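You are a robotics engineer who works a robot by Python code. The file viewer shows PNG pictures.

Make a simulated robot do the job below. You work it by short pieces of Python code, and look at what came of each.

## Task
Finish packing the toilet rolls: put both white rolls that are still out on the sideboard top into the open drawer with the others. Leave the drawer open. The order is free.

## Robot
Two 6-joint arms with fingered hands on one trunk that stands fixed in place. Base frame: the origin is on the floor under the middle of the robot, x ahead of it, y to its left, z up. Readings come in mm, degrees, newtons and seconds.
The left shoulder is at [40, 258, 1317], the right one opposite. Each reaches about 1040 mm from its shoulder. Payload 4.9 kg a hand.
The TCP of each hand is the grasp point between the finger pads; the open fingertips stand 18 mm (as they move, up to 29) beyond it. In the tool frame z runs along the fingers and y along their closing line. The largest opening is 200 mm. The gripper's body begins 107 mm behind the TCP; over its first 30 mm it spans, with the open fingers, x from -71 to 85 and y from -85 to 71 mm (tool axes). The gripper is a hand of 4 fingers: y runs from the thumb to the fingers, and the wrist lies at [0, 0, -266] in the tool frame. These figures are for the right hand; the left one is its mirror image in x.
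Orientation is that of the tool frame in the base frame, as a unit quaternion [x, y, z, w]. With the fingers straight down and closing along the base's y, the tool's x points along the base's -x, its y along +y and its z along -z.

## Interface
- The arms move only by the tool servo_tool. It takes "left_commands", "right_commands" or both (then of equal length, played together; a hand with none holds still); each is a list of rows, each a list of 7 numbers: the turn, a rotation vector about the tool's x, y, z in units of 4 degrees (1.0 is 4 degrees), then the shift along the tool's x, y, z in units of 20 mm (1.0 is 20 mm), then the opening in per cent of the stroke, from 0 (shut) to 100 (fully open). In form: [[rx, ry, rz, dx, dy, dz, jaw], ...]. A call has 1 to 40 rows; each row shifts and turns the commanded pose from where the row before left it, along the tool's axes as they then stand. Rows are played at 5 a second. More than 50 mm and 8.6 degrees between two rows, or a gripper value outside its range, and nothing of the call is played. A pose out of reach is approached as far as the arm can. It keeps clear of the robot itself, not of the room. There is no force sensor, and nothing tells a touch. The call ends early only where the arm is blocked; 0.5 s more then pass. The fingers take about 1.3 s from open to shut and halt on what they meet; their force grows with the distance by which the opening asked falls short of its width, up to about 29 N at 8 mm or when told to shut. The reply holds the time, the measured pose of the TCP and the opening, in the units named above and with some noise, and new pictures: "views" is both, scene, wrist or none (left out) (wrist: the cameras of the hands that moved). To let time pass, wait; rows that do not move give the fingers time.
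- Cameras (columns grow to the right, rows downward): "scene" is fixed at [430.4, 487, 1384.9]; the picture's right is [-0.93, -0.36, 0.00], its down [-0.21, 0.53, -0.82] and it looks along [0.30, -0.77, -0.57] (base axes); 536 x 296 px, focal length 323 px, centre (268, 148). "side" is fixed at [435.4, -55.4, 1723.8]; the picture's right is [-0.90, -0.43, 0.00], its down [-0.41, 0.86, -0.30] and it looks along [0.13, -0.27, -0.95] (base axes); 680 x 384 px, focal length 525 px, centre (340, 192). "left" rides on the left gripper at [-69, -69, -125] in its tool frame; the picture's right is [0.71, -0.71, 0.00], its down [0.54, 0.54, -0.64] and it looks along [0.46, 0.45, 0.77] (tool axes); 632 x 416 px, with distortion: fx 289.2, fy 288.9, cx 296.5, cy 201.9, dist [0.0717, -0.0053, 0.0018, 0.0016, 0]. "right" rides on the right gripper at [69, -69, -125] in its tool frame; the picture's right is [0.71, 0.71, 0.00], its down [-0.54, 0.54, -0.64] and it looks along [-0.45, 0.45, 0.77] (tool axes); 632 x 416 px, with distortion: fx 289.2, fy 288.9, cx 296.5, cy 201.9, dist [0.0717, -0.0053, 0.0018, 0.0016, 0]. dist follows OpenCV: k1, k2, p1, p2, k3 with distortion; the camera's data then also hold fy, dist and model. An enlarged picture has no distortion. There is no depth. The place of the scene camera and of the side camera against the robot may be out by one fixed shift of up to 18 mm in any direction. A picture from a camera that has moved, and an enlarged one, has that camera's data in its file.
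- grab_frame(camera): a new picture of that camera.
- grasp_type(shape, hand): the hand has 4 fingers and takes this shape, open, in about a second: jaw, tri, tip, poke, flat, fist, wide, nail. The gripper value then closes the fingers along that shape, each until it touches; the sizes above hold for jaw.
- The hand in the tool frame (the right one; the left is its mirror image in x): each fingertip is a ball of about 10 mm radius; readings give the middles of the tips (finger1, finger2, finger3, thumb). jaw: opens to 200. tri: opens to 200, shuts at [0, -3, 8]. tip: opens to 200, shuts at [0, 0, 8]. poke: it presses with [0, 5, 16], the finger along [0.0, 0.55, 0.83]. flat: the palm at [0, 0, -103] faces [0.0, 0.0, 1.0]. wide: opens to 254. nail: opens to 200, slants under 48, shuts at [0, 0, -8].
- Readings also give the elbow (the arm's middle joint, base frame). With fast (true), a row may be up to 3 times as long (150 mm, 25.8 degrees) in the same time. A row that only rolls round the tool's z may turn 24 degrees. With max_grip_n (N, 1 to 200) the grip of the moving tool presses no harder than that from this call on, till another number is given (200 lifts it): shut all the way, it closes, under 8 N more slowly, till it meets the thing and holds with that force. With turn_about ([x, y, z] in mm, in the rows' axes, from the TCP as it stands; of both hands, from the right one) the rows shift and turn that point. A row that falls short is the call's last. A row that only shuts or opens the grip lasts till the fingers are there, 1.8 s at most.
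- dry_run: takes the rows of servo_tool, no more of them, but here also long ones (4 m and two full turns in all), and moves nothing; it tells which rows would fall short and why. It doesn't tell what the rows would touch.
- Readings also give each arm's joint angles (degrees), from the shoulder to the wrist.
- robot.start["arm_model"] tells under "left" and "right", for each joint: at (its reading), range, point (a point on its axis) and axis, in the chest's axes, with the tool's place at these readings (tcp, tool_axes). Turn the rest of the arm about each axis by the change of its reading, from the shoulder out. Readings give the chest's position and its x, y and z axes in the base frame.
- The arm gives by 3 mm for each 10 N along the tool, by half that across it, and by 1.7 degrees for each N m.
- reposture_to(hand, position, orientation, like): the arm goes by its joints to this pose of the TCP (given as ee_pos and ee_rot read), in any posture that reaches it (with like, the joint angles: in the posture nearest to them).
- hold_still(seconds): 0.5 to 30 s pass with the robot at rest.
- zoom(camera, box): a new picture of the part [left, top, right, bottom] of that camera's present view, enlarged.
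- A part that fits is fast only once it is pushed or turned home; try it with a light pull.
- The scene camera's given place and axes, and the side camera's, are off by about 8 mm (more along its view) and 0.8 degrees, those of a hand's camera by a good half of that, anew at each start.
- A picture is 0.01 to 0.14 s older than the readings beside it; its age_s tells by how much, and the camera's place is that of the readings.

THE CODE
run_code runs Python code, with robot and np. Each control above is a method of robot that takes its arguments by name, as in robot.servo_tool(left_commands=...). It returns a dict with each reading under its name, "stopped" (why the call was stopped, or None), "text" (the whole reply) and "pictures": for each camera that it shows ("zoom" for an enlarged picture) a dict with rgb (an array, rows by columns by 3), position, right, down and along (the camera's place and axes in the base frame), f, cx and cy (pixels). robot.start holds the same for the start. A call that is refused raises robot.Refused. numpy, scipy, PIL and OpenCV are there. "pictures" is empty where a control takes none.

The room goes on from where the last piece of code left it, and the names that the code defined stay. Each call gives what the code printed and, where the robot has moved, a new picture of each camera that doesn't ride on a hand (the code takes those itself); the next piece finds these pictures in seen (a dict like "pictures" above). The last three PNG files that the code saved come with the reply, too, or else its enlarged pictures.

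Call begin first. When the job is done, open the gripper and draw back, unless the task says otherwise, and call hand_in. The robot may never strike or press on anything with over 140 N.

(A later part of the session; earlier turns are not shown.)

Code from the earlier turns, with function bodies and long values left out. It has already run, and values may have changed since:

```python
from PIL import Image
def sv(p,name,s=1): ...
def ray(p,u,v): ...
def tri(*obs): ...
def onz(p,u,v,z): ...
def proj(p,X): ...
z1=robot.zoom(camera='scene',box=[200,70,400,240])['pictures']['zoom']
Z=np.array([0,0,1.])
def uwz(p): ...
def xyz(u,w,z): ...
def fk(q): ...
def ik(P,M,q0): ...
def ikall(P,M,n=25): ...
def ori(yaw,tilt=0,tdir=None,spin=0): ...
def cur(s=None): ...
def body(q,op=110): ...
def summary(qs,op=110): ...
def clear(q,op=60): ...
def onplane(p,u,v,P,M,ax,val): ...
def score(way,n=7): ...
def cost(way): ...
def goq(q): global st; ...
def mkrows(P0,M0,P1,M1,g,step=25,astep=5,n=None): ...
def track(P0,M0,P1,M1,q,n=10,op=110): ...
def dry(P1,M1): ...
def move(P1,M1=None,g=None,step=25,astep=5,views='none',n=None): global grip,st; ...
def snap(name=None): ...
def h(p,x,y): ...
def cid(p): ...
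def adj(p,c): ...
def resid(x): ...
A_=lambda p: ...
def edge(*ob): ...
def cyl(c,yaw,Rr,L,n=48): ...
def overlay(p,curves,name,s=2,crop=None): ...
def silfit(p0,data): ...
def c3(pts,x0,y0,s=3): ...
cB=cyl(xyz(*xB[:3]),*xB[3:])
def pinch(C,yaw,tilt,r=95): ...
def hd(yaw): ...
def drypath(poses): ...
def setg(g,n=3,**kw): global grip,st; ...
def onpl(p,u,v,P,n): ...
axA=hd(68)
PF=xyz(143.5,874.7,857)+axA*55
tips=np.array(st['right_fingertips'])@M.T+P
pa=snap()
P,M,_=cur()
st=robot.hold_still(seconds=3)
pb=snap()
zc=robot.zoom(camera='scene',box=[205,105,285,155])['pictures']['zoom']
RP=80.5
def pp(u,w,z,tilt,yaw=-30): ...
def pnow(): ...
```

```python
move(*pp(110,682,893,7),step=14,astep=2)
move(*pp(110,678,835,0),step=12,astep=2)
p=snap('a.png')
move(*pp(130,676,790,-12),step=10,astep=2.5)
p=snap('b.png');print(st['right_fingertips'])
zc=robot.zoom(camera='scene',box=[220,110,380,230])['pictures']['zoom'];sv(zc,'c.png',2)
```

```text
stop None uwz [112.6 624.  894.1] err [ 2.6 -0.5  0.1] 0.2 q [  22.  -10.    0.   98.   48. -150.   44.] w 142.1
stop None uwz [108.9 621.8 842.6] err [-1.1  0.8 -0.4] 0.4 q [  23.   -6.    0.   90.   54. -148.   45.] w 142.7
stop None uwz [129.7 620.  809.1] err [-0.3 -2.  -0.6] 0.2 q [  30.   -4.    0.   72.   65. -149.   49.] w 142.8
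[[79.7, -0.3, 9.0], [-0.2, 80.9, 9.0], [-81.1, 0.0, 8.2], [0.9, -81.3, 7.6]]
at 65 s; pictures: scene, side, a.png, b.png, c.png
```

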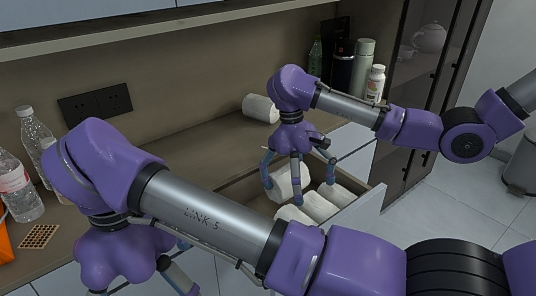

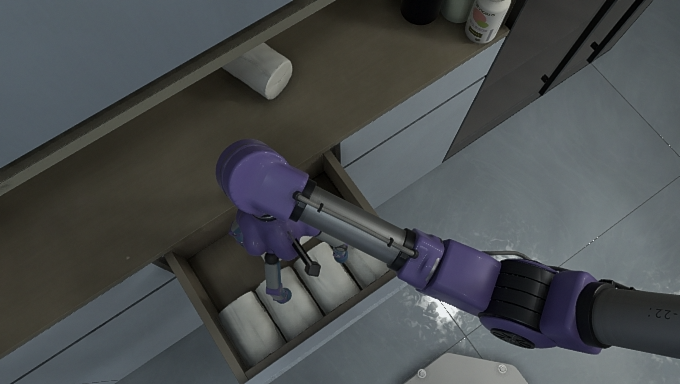

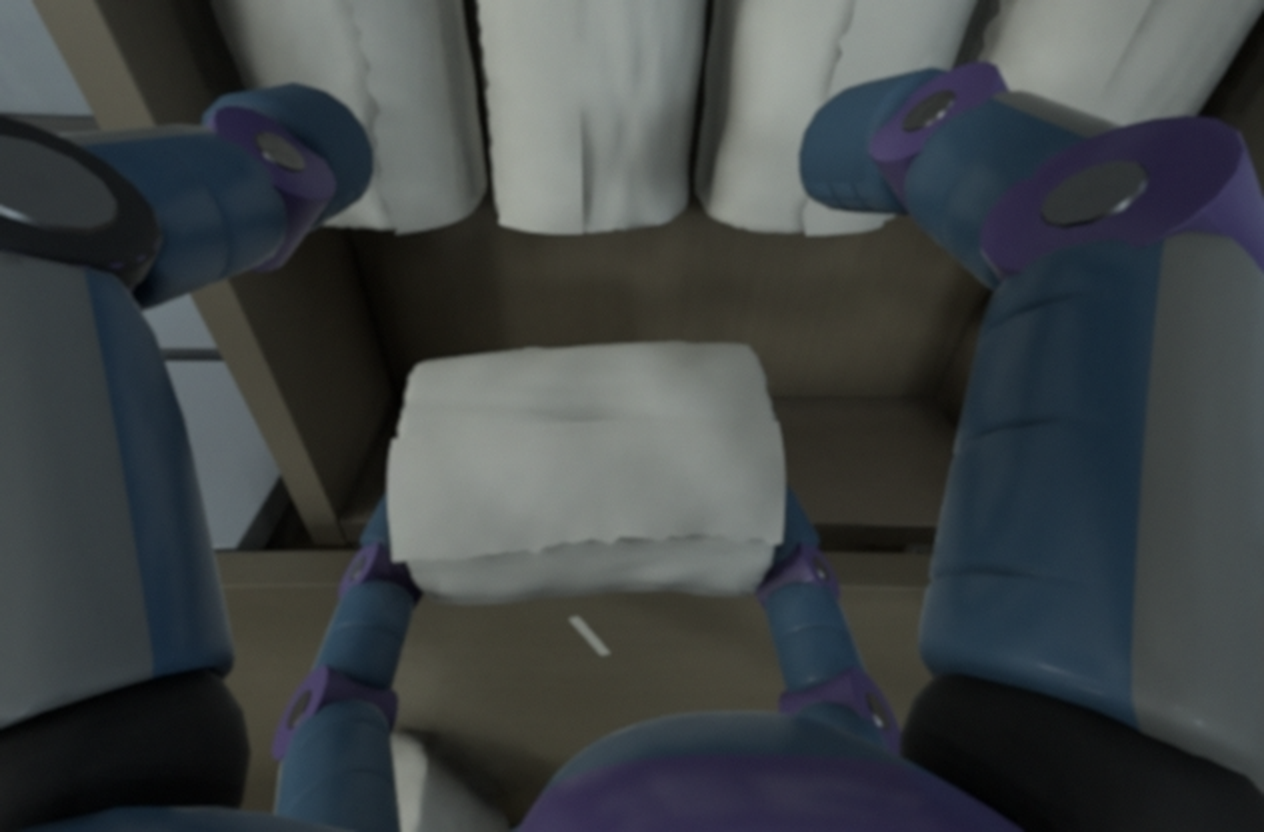

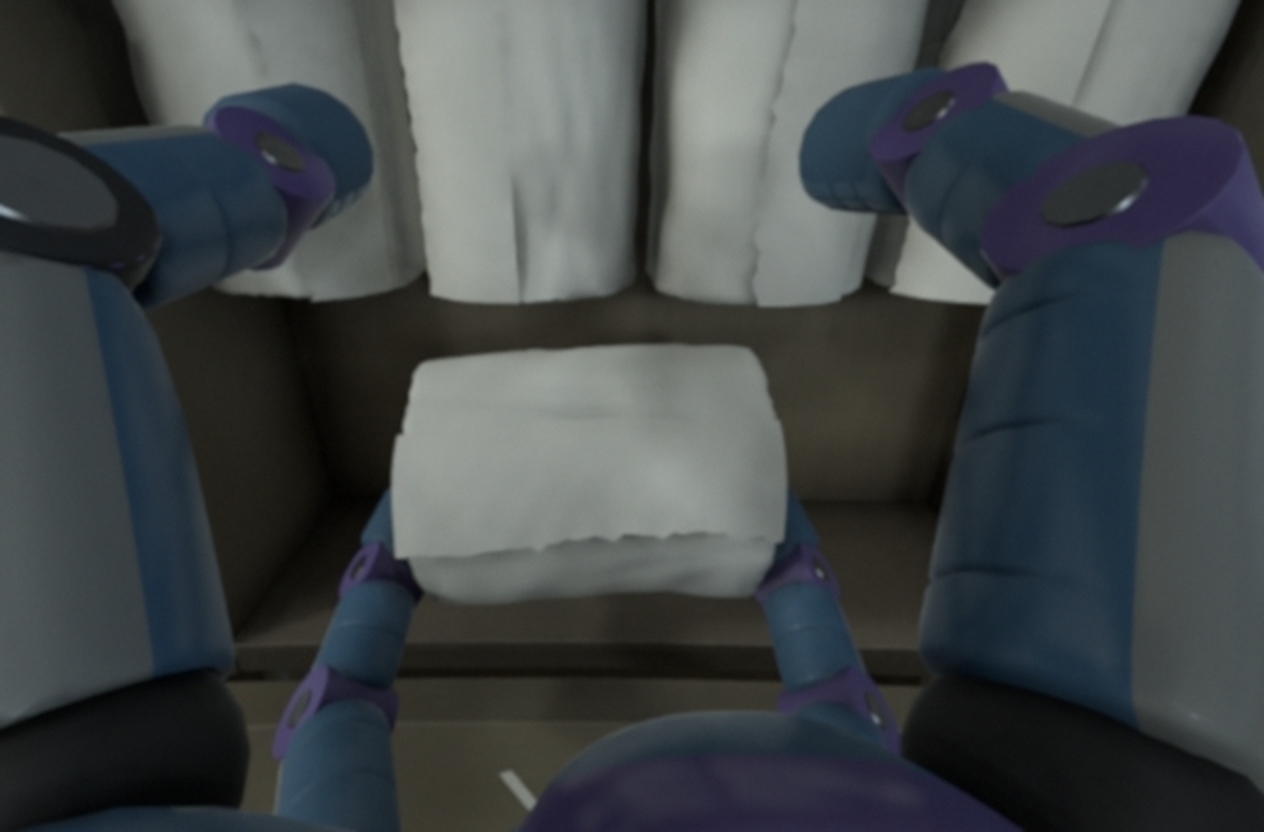

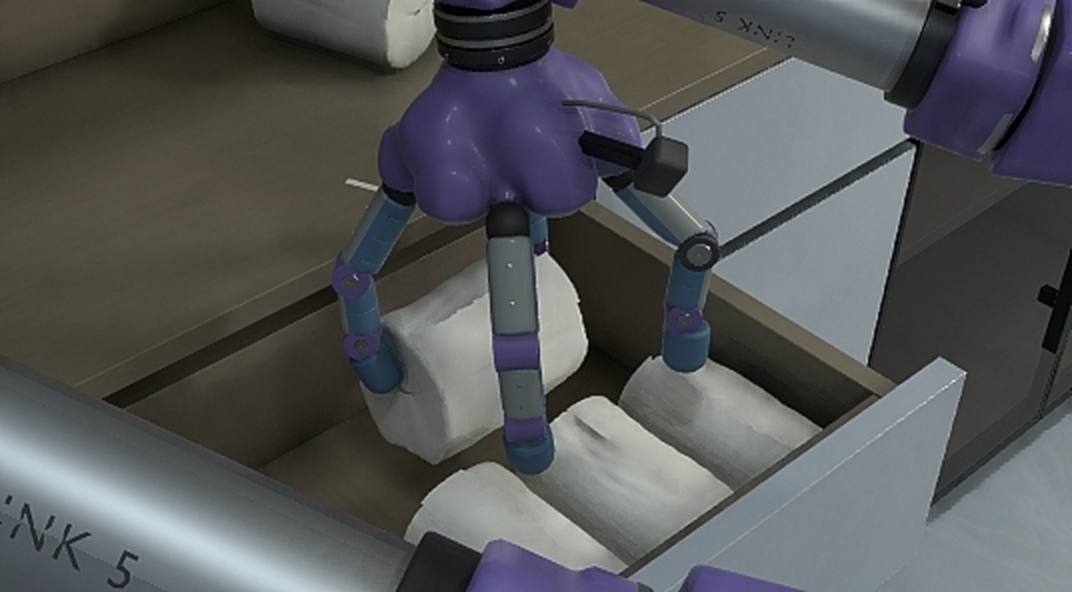

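```python
drypath([pp(160,680,762,-19),pp(220,680,752,-19),pp(220,680,733,-19),pp(220,676,790,-16)])
move(*pp(160,680,762,-19),step=10,astep=2)
move(*pp(220,680,752,-19),step=10)
p=snap('b.png');print(st['right_fingertips'],pnow())
zc=robot.zoom(camera='scene',box=[210,140,350,250])['pictures']['zoom'];sv(zc,'c.png',2)
zd=robot.zoom(camera='side',box=[150,200,350,384])['pictures']['zoom'];sv(zd,'a.png',2)
```

```text
[  39.   -4.    0.   54.   62. -141.   44.] 0.0 wrist [ 160.   715.3 1039.3] elbow [ -53.3  378.  1048.4]
[  48.   -7.    0.   37.   50. -126.   36.] 0.0 wrist [ 220.   715.3 1029.3] elbow [ -13.2  397.9 1094.5]
[  50.   -7.    0.   32.   47. -120.   32.] 0.0 wrist [ 220.   715.3 1010.3] elbow [ -11.5  403.2 1101.7]
[  43.   -9.    0.   51.   55. -137.   44.] 0.0 wrist [ 220.   696.8 1068.8] elbow [ -15.4  374.3 1070.3]
6 every row is in reach
stop None uwz [160.  629.9 788.6] err [0.  1.1 0.5] 0.2 q [  40.   -4.    0.   53.   62. -140.   43.] w 142.5
stop None uwz [219.4 628.8 777.5] err [-0.6  0.  -0.6] 0.5 q [  48.   -7.    0.   37.   50. -125.   35.] w 142.3
[[79.7, -0.3, 9.0], [-0.2, 80.9, 9.0], [-81.1, 0.0, 8.2], [0.9, -81.3, 7.6]] [219.4 680.4 751.1]
at 69 s; pictures: scene, side, b.png, c.png, a.png
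```

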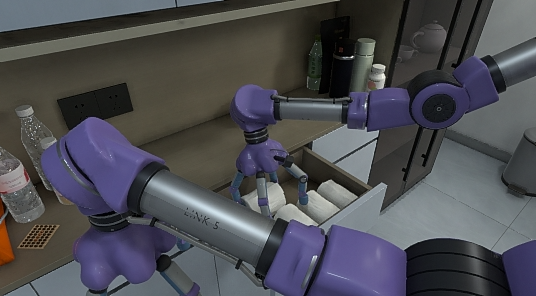

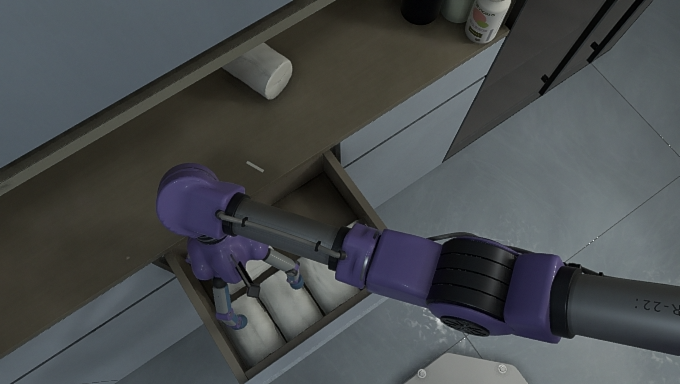

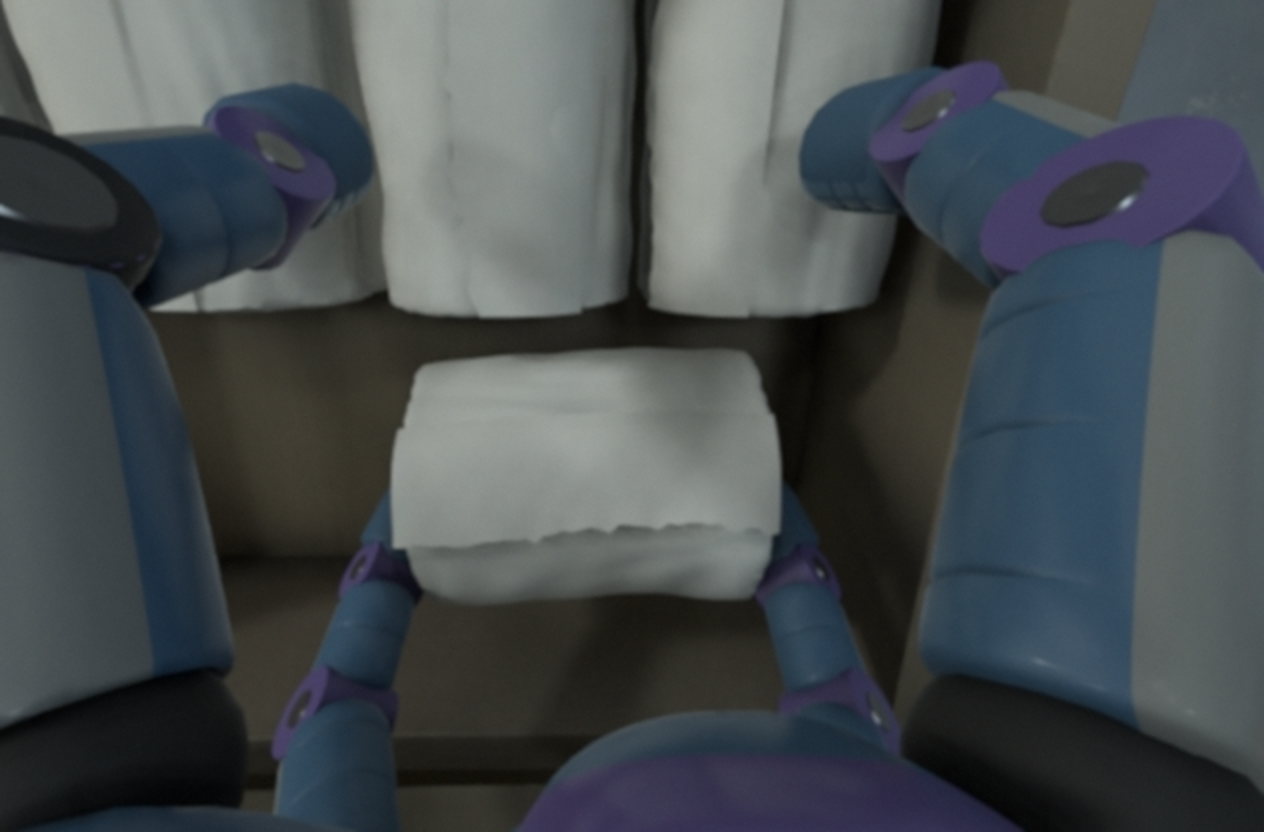

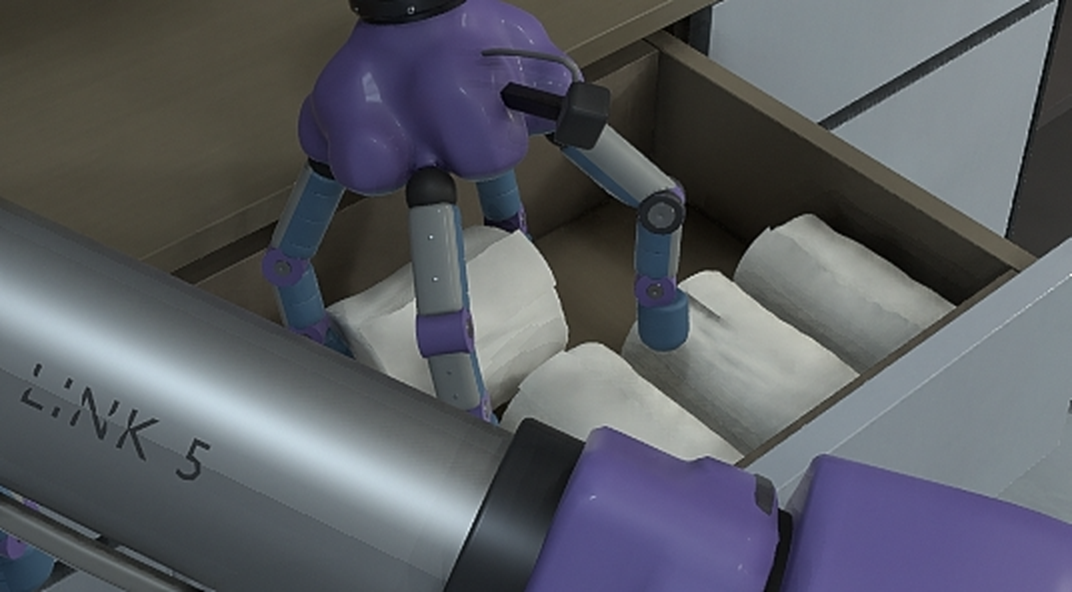

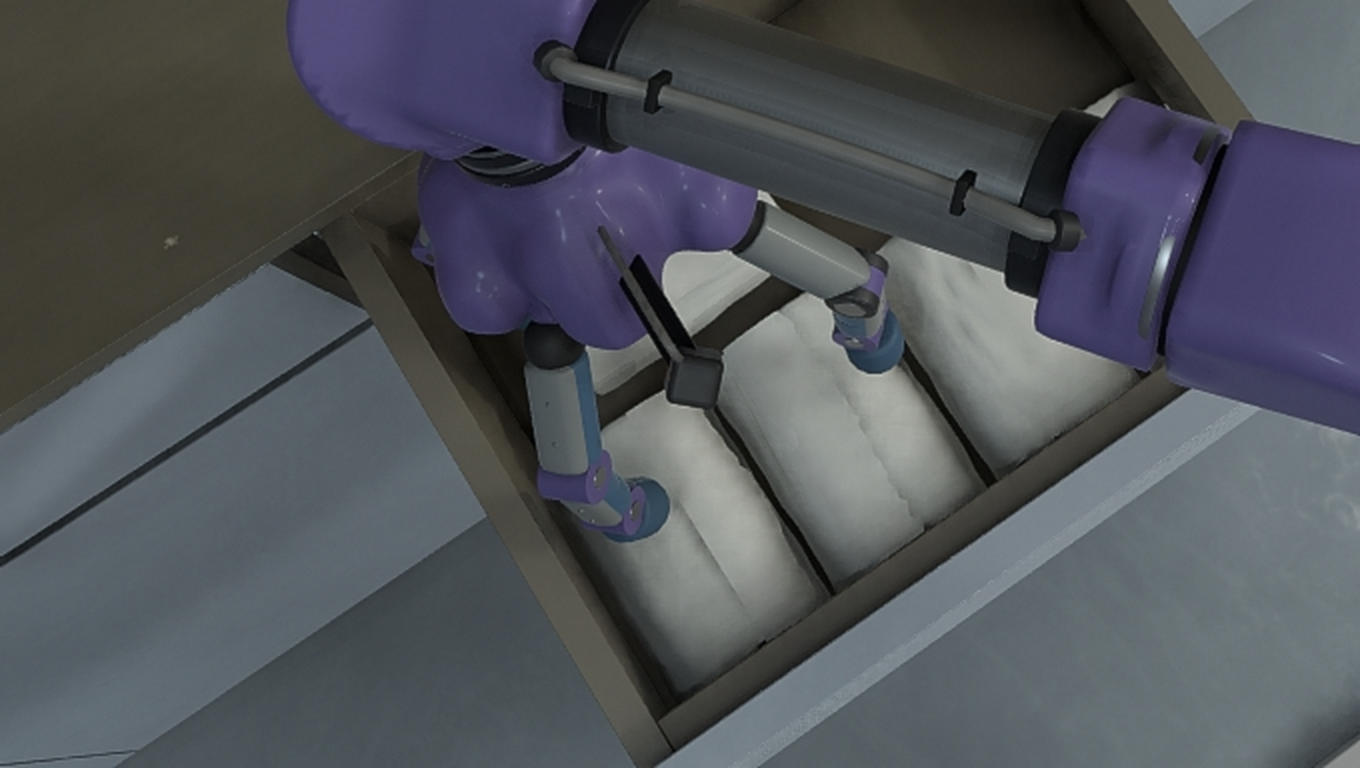

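```python
ims=[]
for zz in (741,735,731):
    move(*pp(222,680,zz,-19.5),step=4)
    p=snap();ims.append(overlay(p,[],None)[280:640,200:1064]);print(pnow(),st['right_fingertips'])
Image.fromarray(np.vstack(ims)).save('b.png')
zc=robot.zoom(camera='scene',box=[210,140,350,250])['pictures']['zoom'];sv(zc,'c.png',2)
```

```text
stop None uwz [221.6 627.8 767.5] err [-0.4 -1.2  0. ] 0.3 q [  50.   -7.    0.   32.   48. -121.   33.] w 142.2
[221.3 679.1 740.4] [[79.7, -0.3, 9.0], [-0.1, 81.1, 8.6], [-81.1, 0.0, 8.2], [0.9, -81.3, 7.6]]
stop None uwz [222.1 629.9 761.3] err [ 0.1  0.9 -0.2] 0.2 q [  52.   -7.    0.   28.   47. -118.   31.] w 142.2
[222.1 681.2 734.4] [[79.7, -0.3, 9.0], [-0.2, 80.8, 8.1], [-81.1, 0.0, 8.2], [0.9, -81.3, 7.6]]
stop None uwz [223.1 630.3 758.1] err [1.1 1.3 0.6] 0.4 q [  52.   -7.    0.   28.   47. -117.   30.] w 141.6
[223.3 681.  731.3] [[79.7, -0.3, 9.0], [0.0, 81.0, 8.4], [-79.7, -0.1, 8.0], [0.9, -81.3, 7.6]]
at 72 s; pictures: scene, side, b.png, c.png
```

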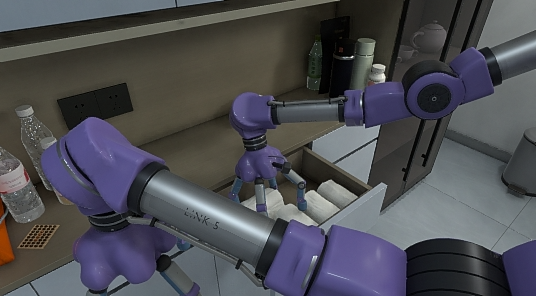

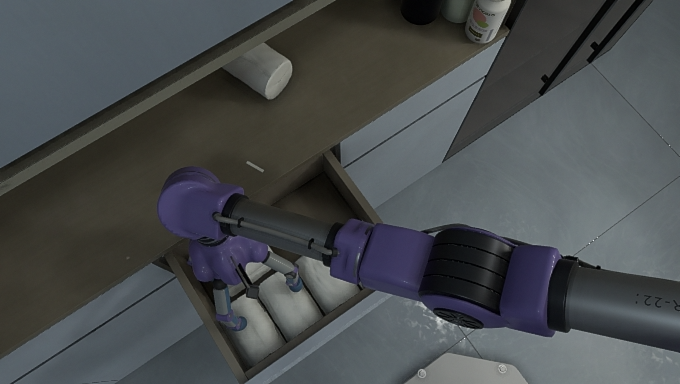

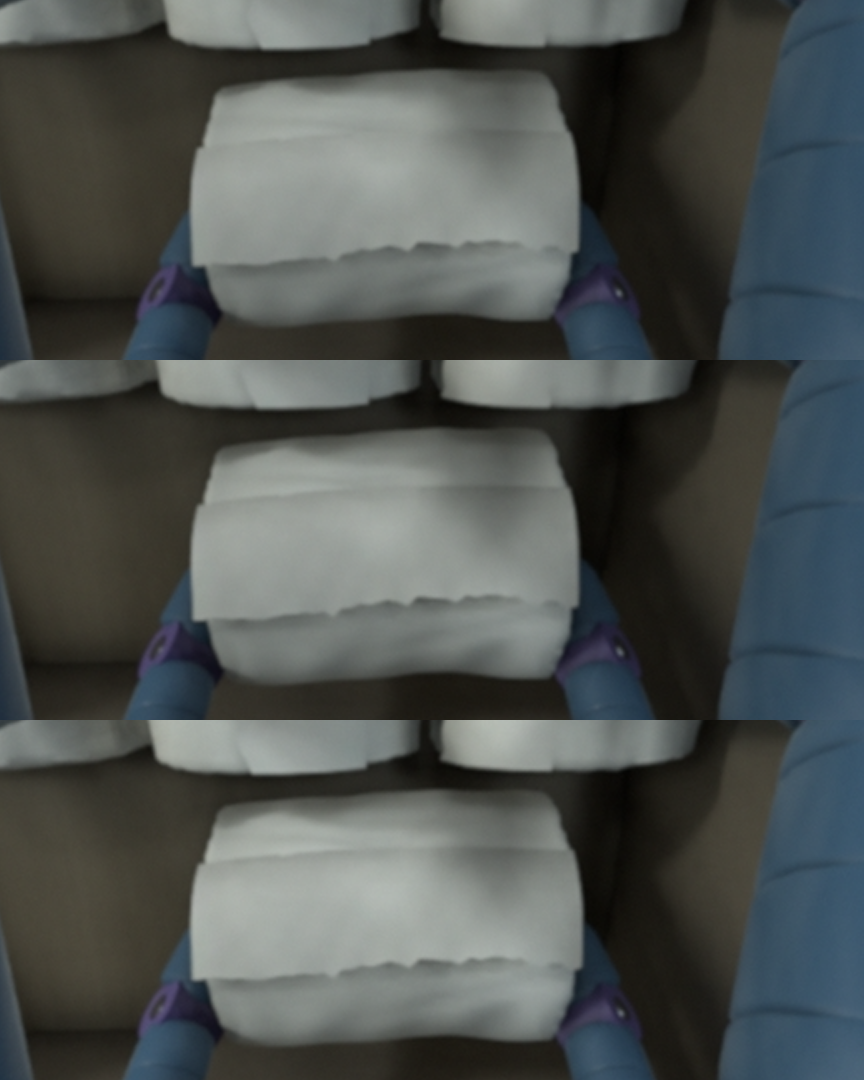

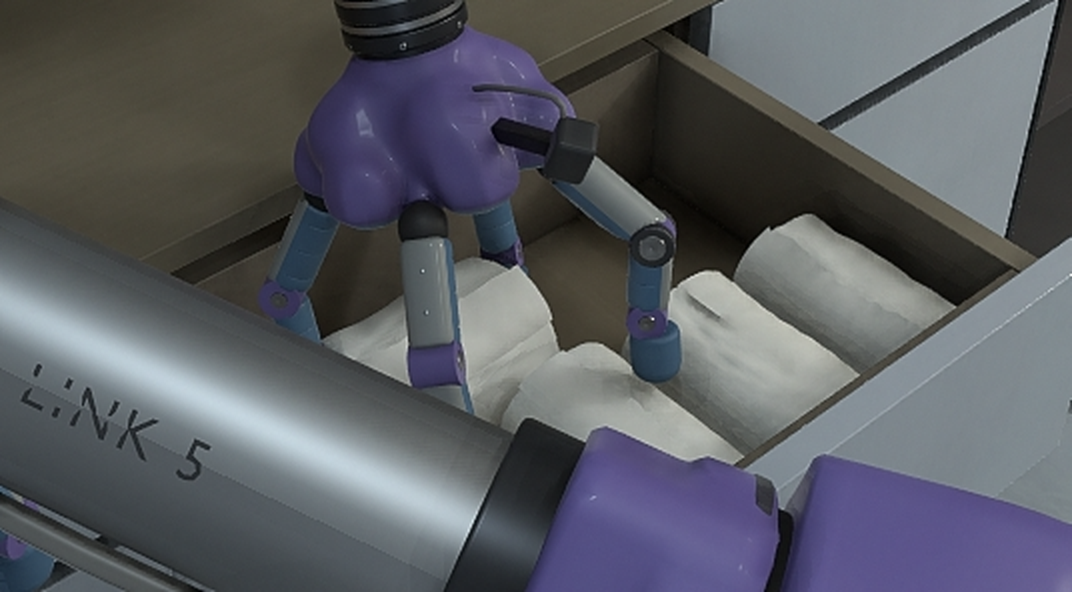

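```python
move(*pp(222,679,729,-19.5),step=4)
ims=[]
for g in (78,84,89):
    setg(g,4)
    p=snap();ims.append(overlay(p,[],None)[280:640,200:1064])
Image.fromarray(np.vstack(ims)).save('b.png')
zc=robot.zoom(camera='scene',box=[210,140,350,250])['pictures']['zoom'];sv(zc,'c.png',2)
zd=robot.zoom(camera='side',box=[150,200,350,384])['pictures']['zoom'];sv(zd,'a.png',2)
```

```text
stop None uwz [221.2 626.3 755.3] err [-0.8 -1.7 -0.2] 0.4 q [  50.   -7.    0.   30.   47. -118.   31.] w 141.6
78 None 155.4 [[87.2, -0.2, 9.5], [0.7, 88.0, 8.2], [-87.7, 0.2, 6.3], [-0.1, -86.7, 8.1]]
84 None 168.8 [[93.3, 0.1, 8.9], [-0.3, 94.0, 8.5], [-95.0, -0.1, 8.5], [-0.3, -93.2, 8.1]]
89 None 177.3 [[97.0, 0.5, 8.4], [-0.3, 98.4, 7.0], [-97.5, 0.7, 8.3], [0.3, -99.9, 8.3]]
at 77 s; pictures: scene, side, b.png, c.png, a.png
```

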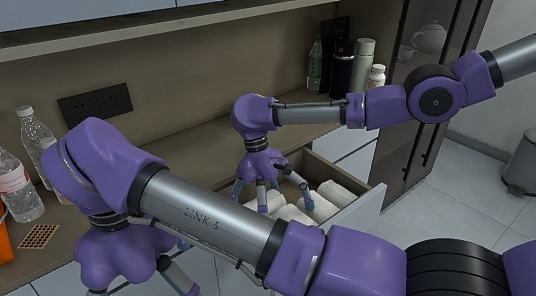

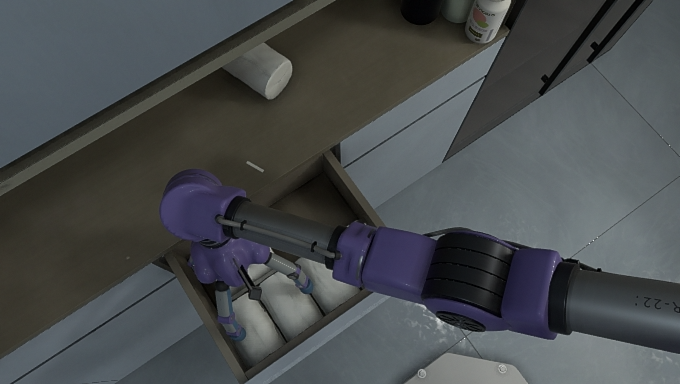

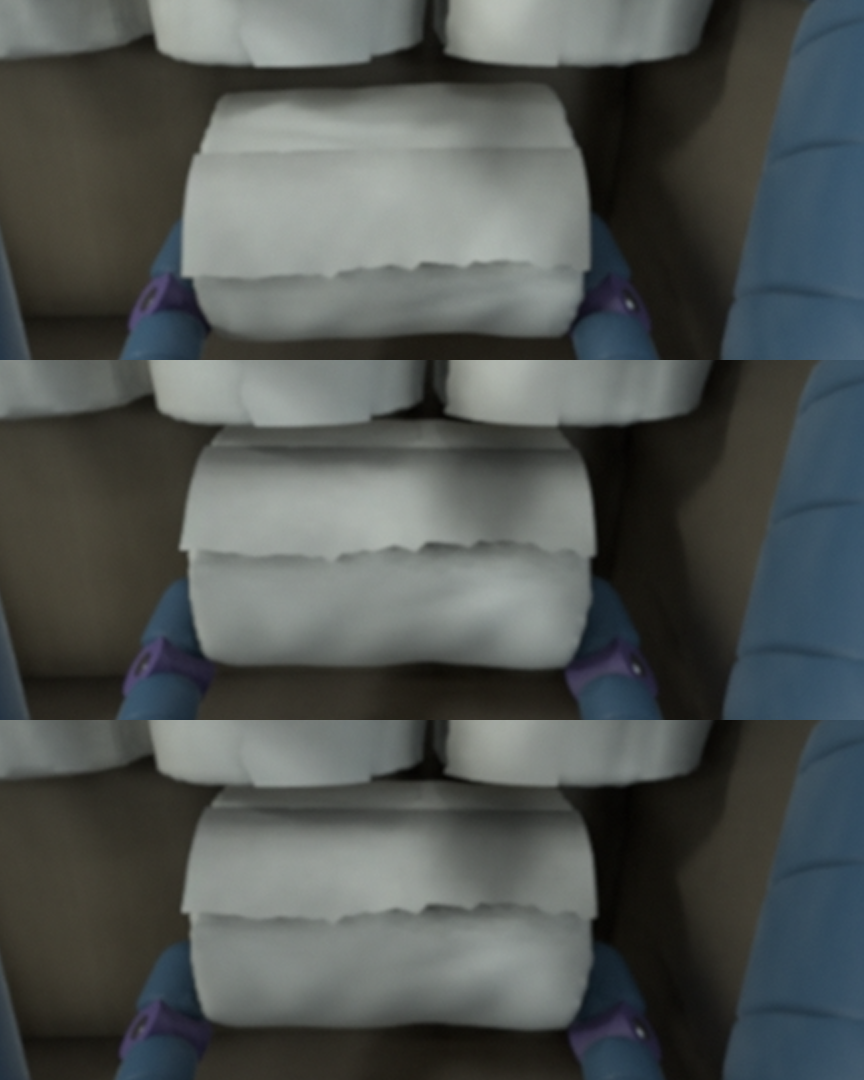

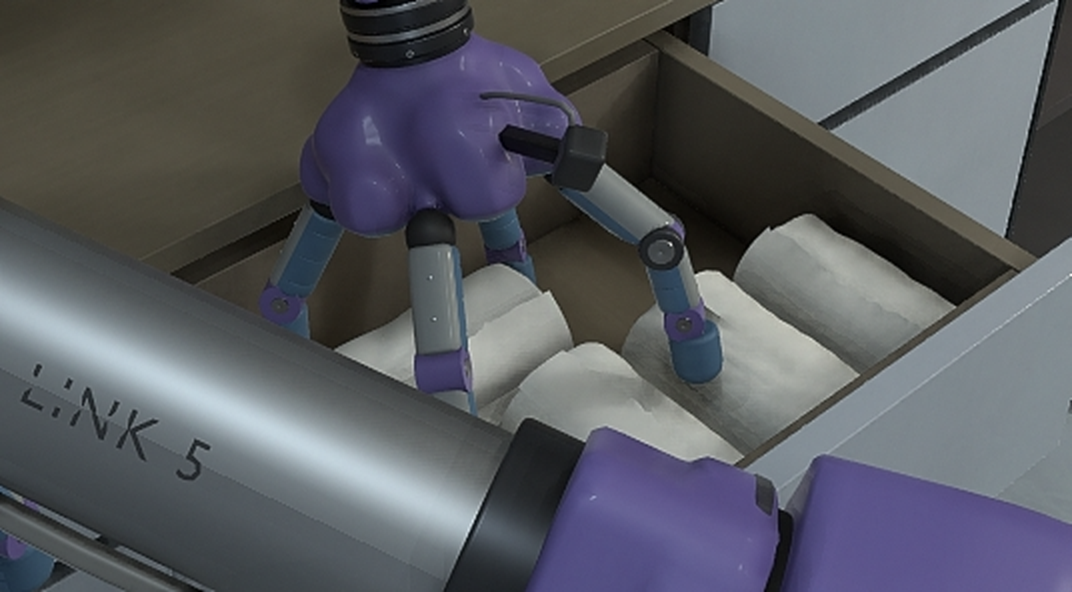

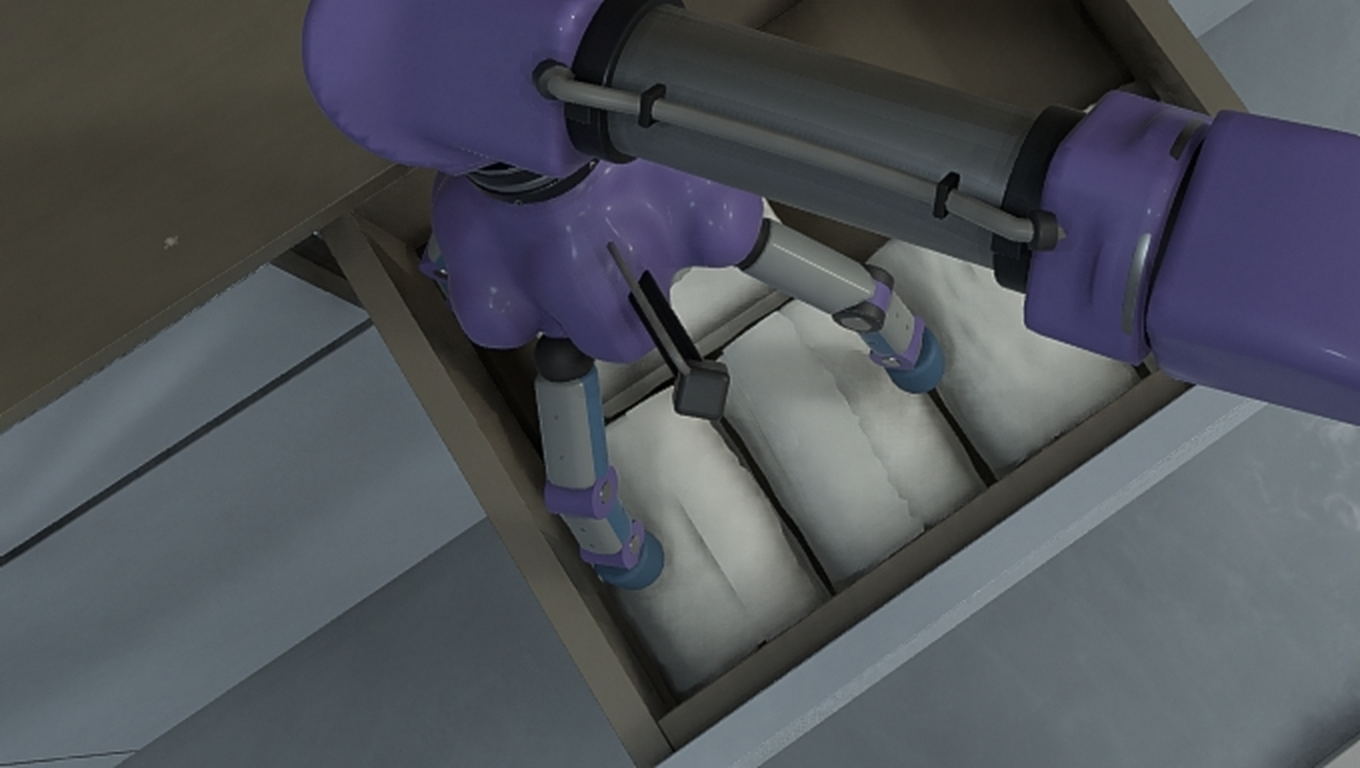

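```python
move(*pp(222,677,760,-18),step=8,astep=2)
move(*pp(220,674,795,-15),step=10,astep=2)
move(*pp(120,672,805,-9),step=20,astep=2)
move(*pp(100,672,850,2),step=15,astep=3)
p=snap('b.png')
```

```text
stop None uwz [222.8 625.7 785.4] err [0.8 0.4 0.2] 0.2 q [  47.   -8.    0.   41.   51. -128.   38.] w 177.3
stop None uwz [220.9 622.2 817.8] err [0.9 1.1 0.3] 0.5 q [  42.   -9.    0.   54.   55. -138.   45.] w 177.3
stop None uwz [118.7 617.2 823.1] err [-1.3  0.2  1.3] 0.6 q [  28.   -4.    0.   79.   66. -154.   52.] w 177.3
stop None uwz [101.1 615.5 855.6] err [ 1.1  0.7 -0.4] 0.4 q [  20.   -7.    0.   95.   53. -149.   45.] w 177.3
at 82 s; pictures: scene, side, b.png
```

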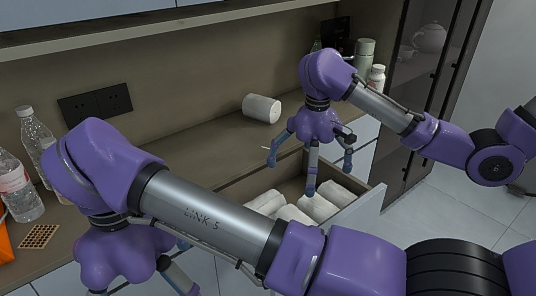

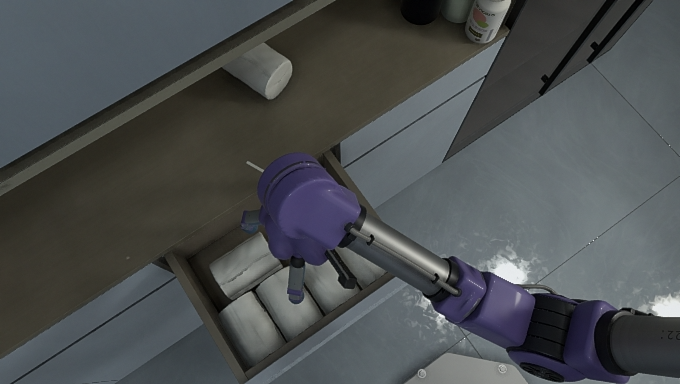

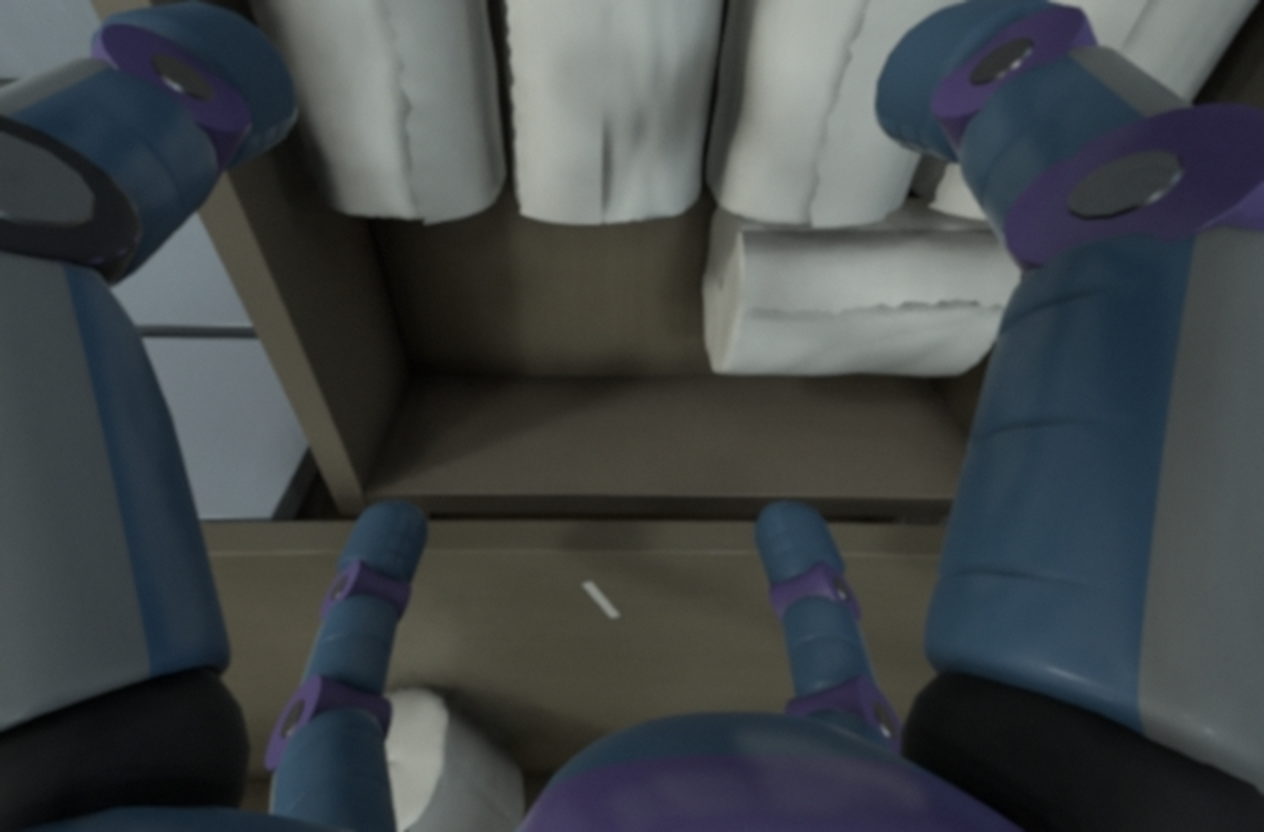

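```python
CB=xyz(-2.5,946,856);yB=-11
def pB(back,dz=0,yaw=None): return pinch(CB-back*hd(yB)+Z*dz,yB if yaw is None else yaw,8,66)
drypath([pp(80,680,880,8),pB(130,15),pB(0),pB(0,15),pinch(xyz(40,880,871),20,8,60),pinch(xyz(80,860,871),60,8,60),pinch(xyz(80,860,856),60,8,60)])
move(*pp(80,680,880,8),step=15,astep=3)
move(*pB(130,15),g=86,step=20,astep=3)
V6=snap();overlay(V6,cB,'a.png')
```

```text
[  18.   -6.    0.  102.   49. -148.   42.] 0.0 wrist [  80.   585.6 1143.1] elbow [-96.1 269.9 973.7]
[  27.   23.    0.   83.   67. -129.    9.] 0.0 wrist [ -72.2  743.4 1135.6] elbow [-236.1  396.6 1024.9]
[  54.   17.    0.   38.   42. -103.  -15.] 0.0 wrist [ -29.9  866.3 1120.6] elbow [-141.8  483.3 1130.9]
[  54.   17.    0.   41.   44. -106.  -13.] 0.0 wrist [ -29.9  866.3 1135.6] elbow [-143.1  483.5 1131. ]
[  45.   16.    0.   56.   54. -116.  -35.] 0.0 wrist [ -21.3  828.5 1136.1] elbow [-155.4  455.8 1086.8]
[  55.   14.    0.   40.   53. -113.  -78.] 0.0 wrist [  -0.   860.  1136.1] elbow [-126.   481.2 1133.3]
[  55.   14.    0.   38.   51. -110.  -80.] 0.0 wrist [  -0.   860.  1121.1] elbow [-124.8  481.  1133.5]
20 every row is in reach
stop None uwz [ 79.4 621.2 880. ] err [-0.6 -1.3  0. ] 0.6 q [  18.   -6.    0.  102.   51. -149.   43.] w 177.3
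stop None uwz [-60.2 777.8 871.7] err [ 0.  -0.5 -0.7] 0.3 q [  27.   23.    0.   83.   66. -128.    9.] w 170.2
at 86 s; pictures: scene, side, a.png
```

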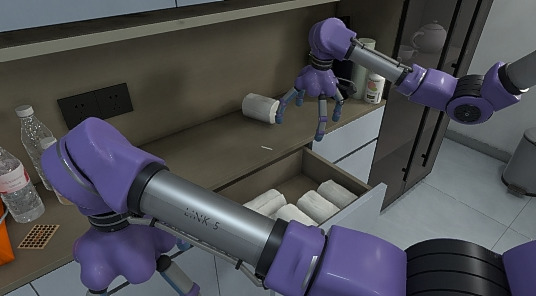

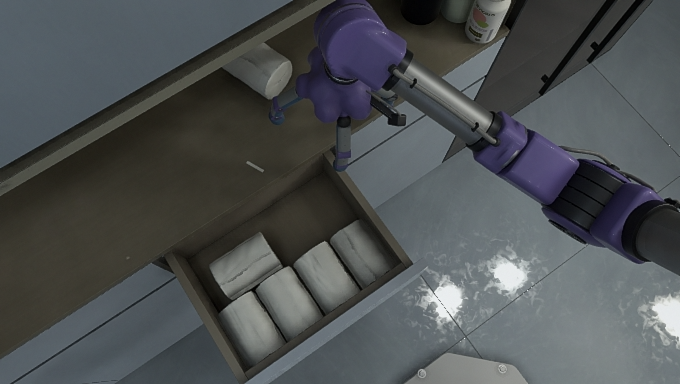

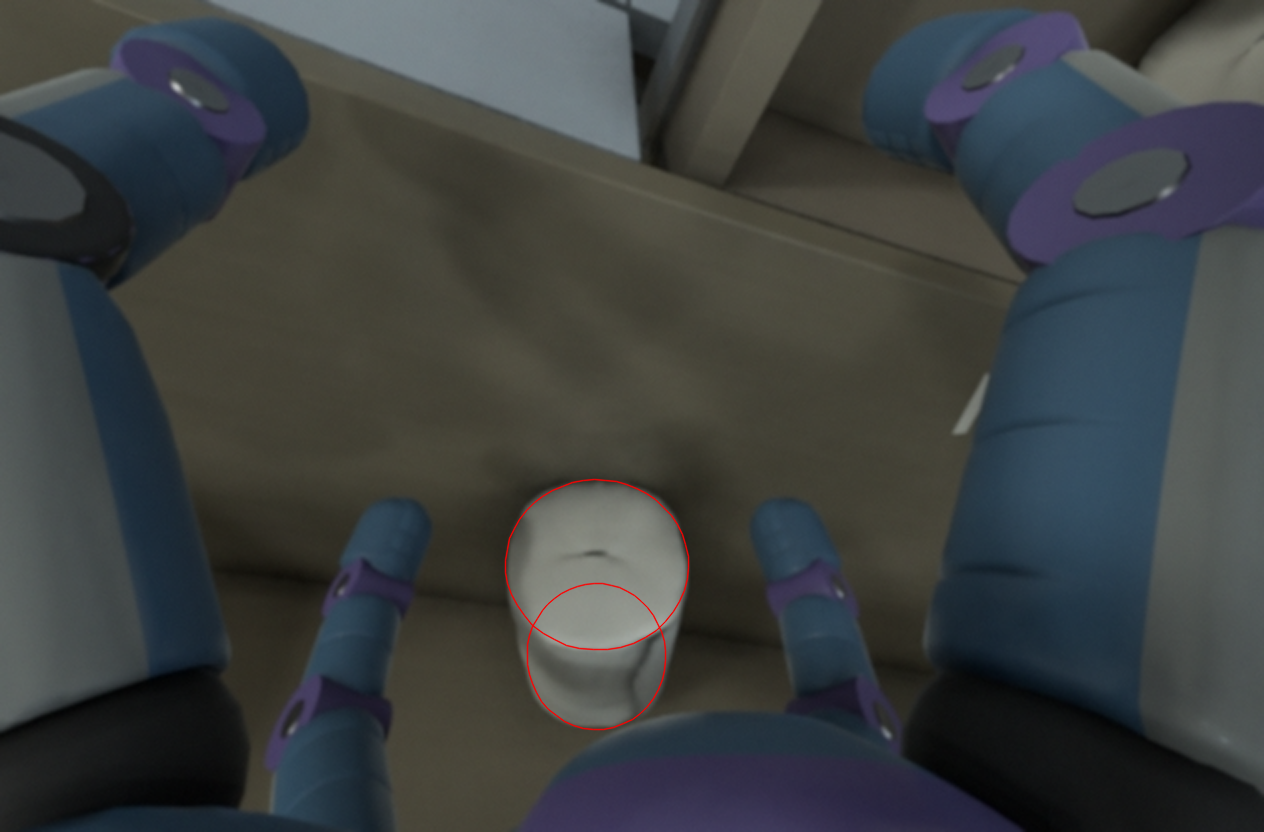

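```python
move(*pB(70,5),g=82,step=15)
move(*pB(3,-2),step=10)
p=snap();overlay(p,cB,'a.png')
for g in (70,63,58,53): setg(g,4)
p=snap();overlay(p,cB,'b.png')
zc=robot.zoom(camera='scene',box=[220,60,340,140])['pictures']['zoom'];sv(zc,'c.png',2)
```

```text
stop None uwz [-40.5 835.7 864.3] err [0.2 0.7 1.9] 0.2 q [  38.   19.    0.   66.   56. -120.   -1.] w 159.7
stop None uwz [-20.2 897.5 854.1] err [-1.3 -0.9 -1.3] 0.2 q [  53.   17.    0.   40.   42. -103.  -14.] w 159.7
70 None 139.3 [[79.3, -0.6, 8.1], [-0.2, 79.9, 7.8], [-79.6, -0.2, 7.6], [-0.1, -79.7, 7.8]]
63 None 125.1 [[71.4, -0.1, 8.2], [1.0, 72.1, 8.0], [-71.8, 0.3, 7.6], [0.2, -72.2, 7.5]]
58 None 116.1 [[67.0, 0.0, 8.2], [0.1, 69.5, 7.9], [-68.6, -0.2, 8.3], [0.5, -66.3, 8.0]]
53 None 106.4 [[63.1, -0.2, 8.4], [-0.5, 63.1, 7.1], [-63.5, -0.2, 8.2], [-0.4, -61.6, 8.2]]
at 95 s; pictures: scene, side, a.png, b.png, c.png
```

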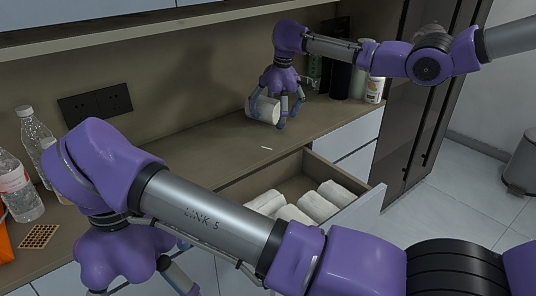

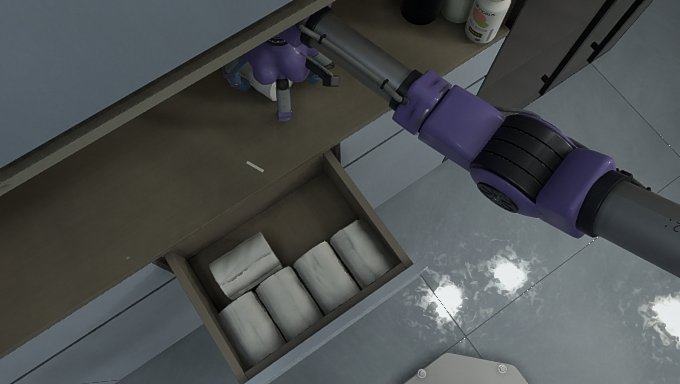

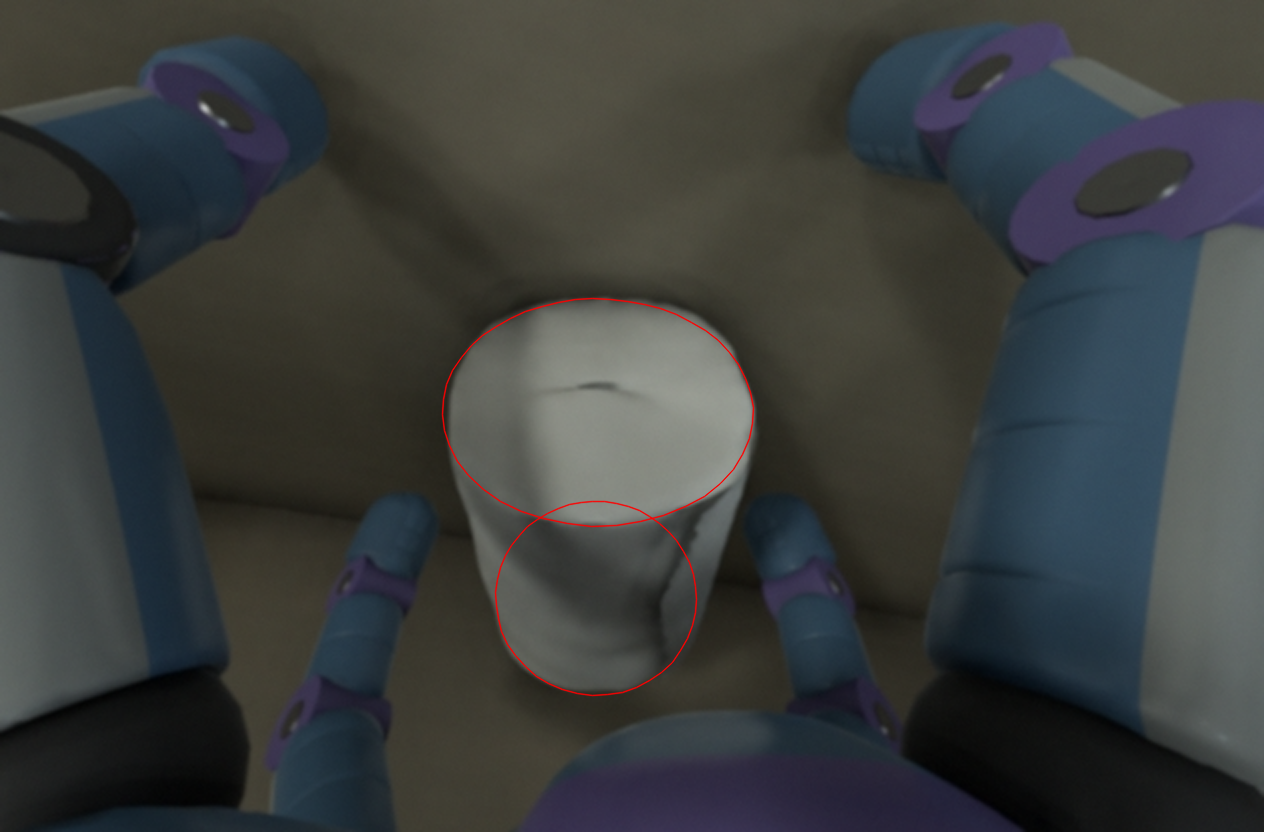

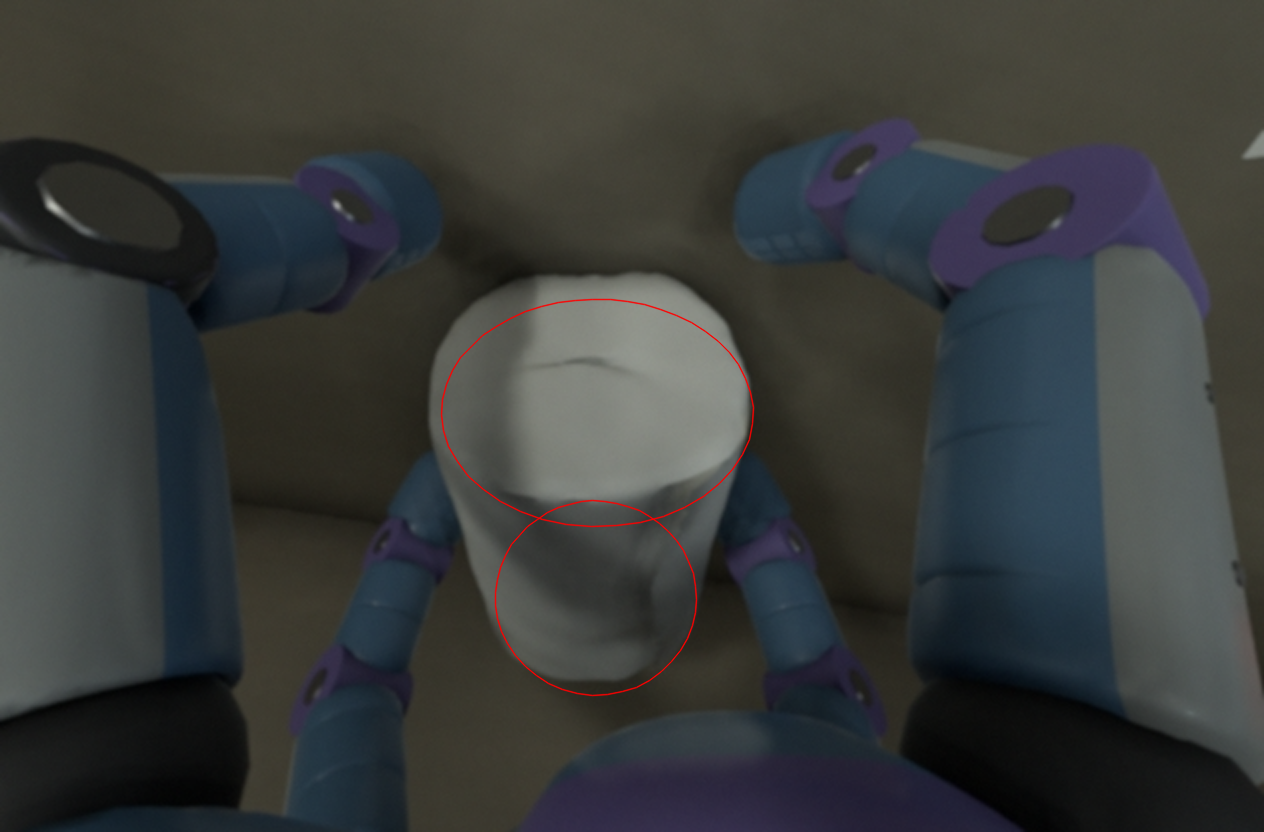

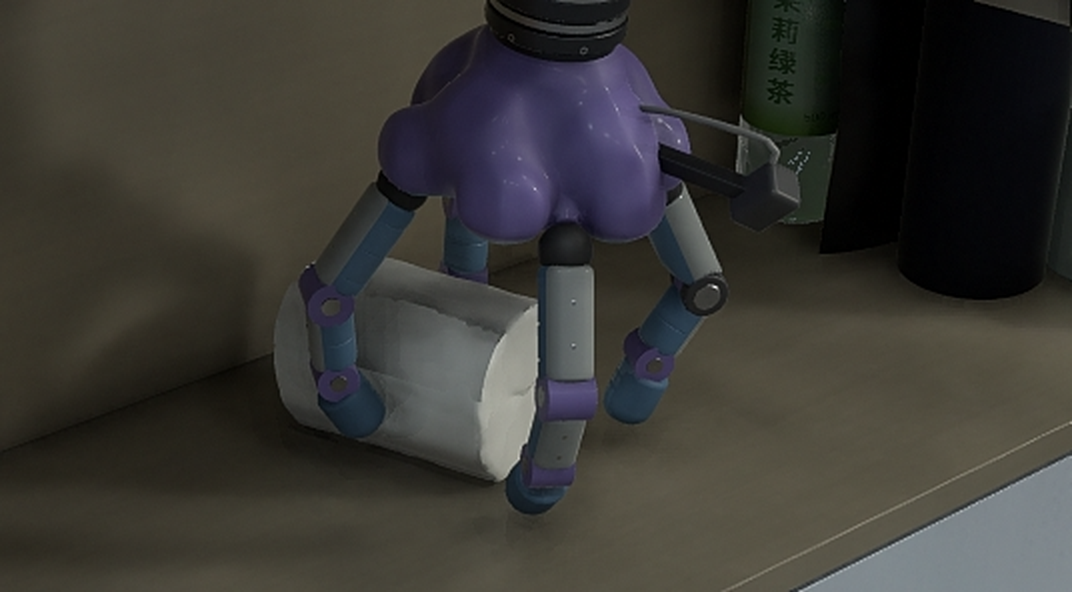

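```python
setg(49,4)
pa=snap()
P,M,_=cur();move(P+Z*12,step=4)
st=robot.hold_still(seconds=1);print(st['right_fingertips'],pnow())
pb=snap()
Image.fromarray(np.vstack([overlay(pa,[],None)[230:720,200:1000],overlay(pb,[],None)[230:720,200:1000]])).save('b.png')
zc=robot.zoom(camera='scene',box=[220,60,340,140])['pictures']['zoom'];sv(zc,'c.png',2)
```

```text
49 None 99.8 [[58.8, -0.3, 7.9], [-0.9, 61.1, 7.6], [-60.7, 1.3, 8.3], [-0.7, -58.1, 7.2]]
stop None uwz [-19.5 898.5 867.7] err [0.3 0.8 1.9] 0.2 q [  52.   17.    0.   42.   44. -106.  -13.] w 97.9
[[58.8, -0.3, 7.9], [0.2, 59.3, 7.9], [-59.1, -0.3, 7.3], [-0.7, -58.1, 7.2]] [ -6.1 938.5 865.9]
at 99 s; pictures: scene, side, b.png, c.png
```

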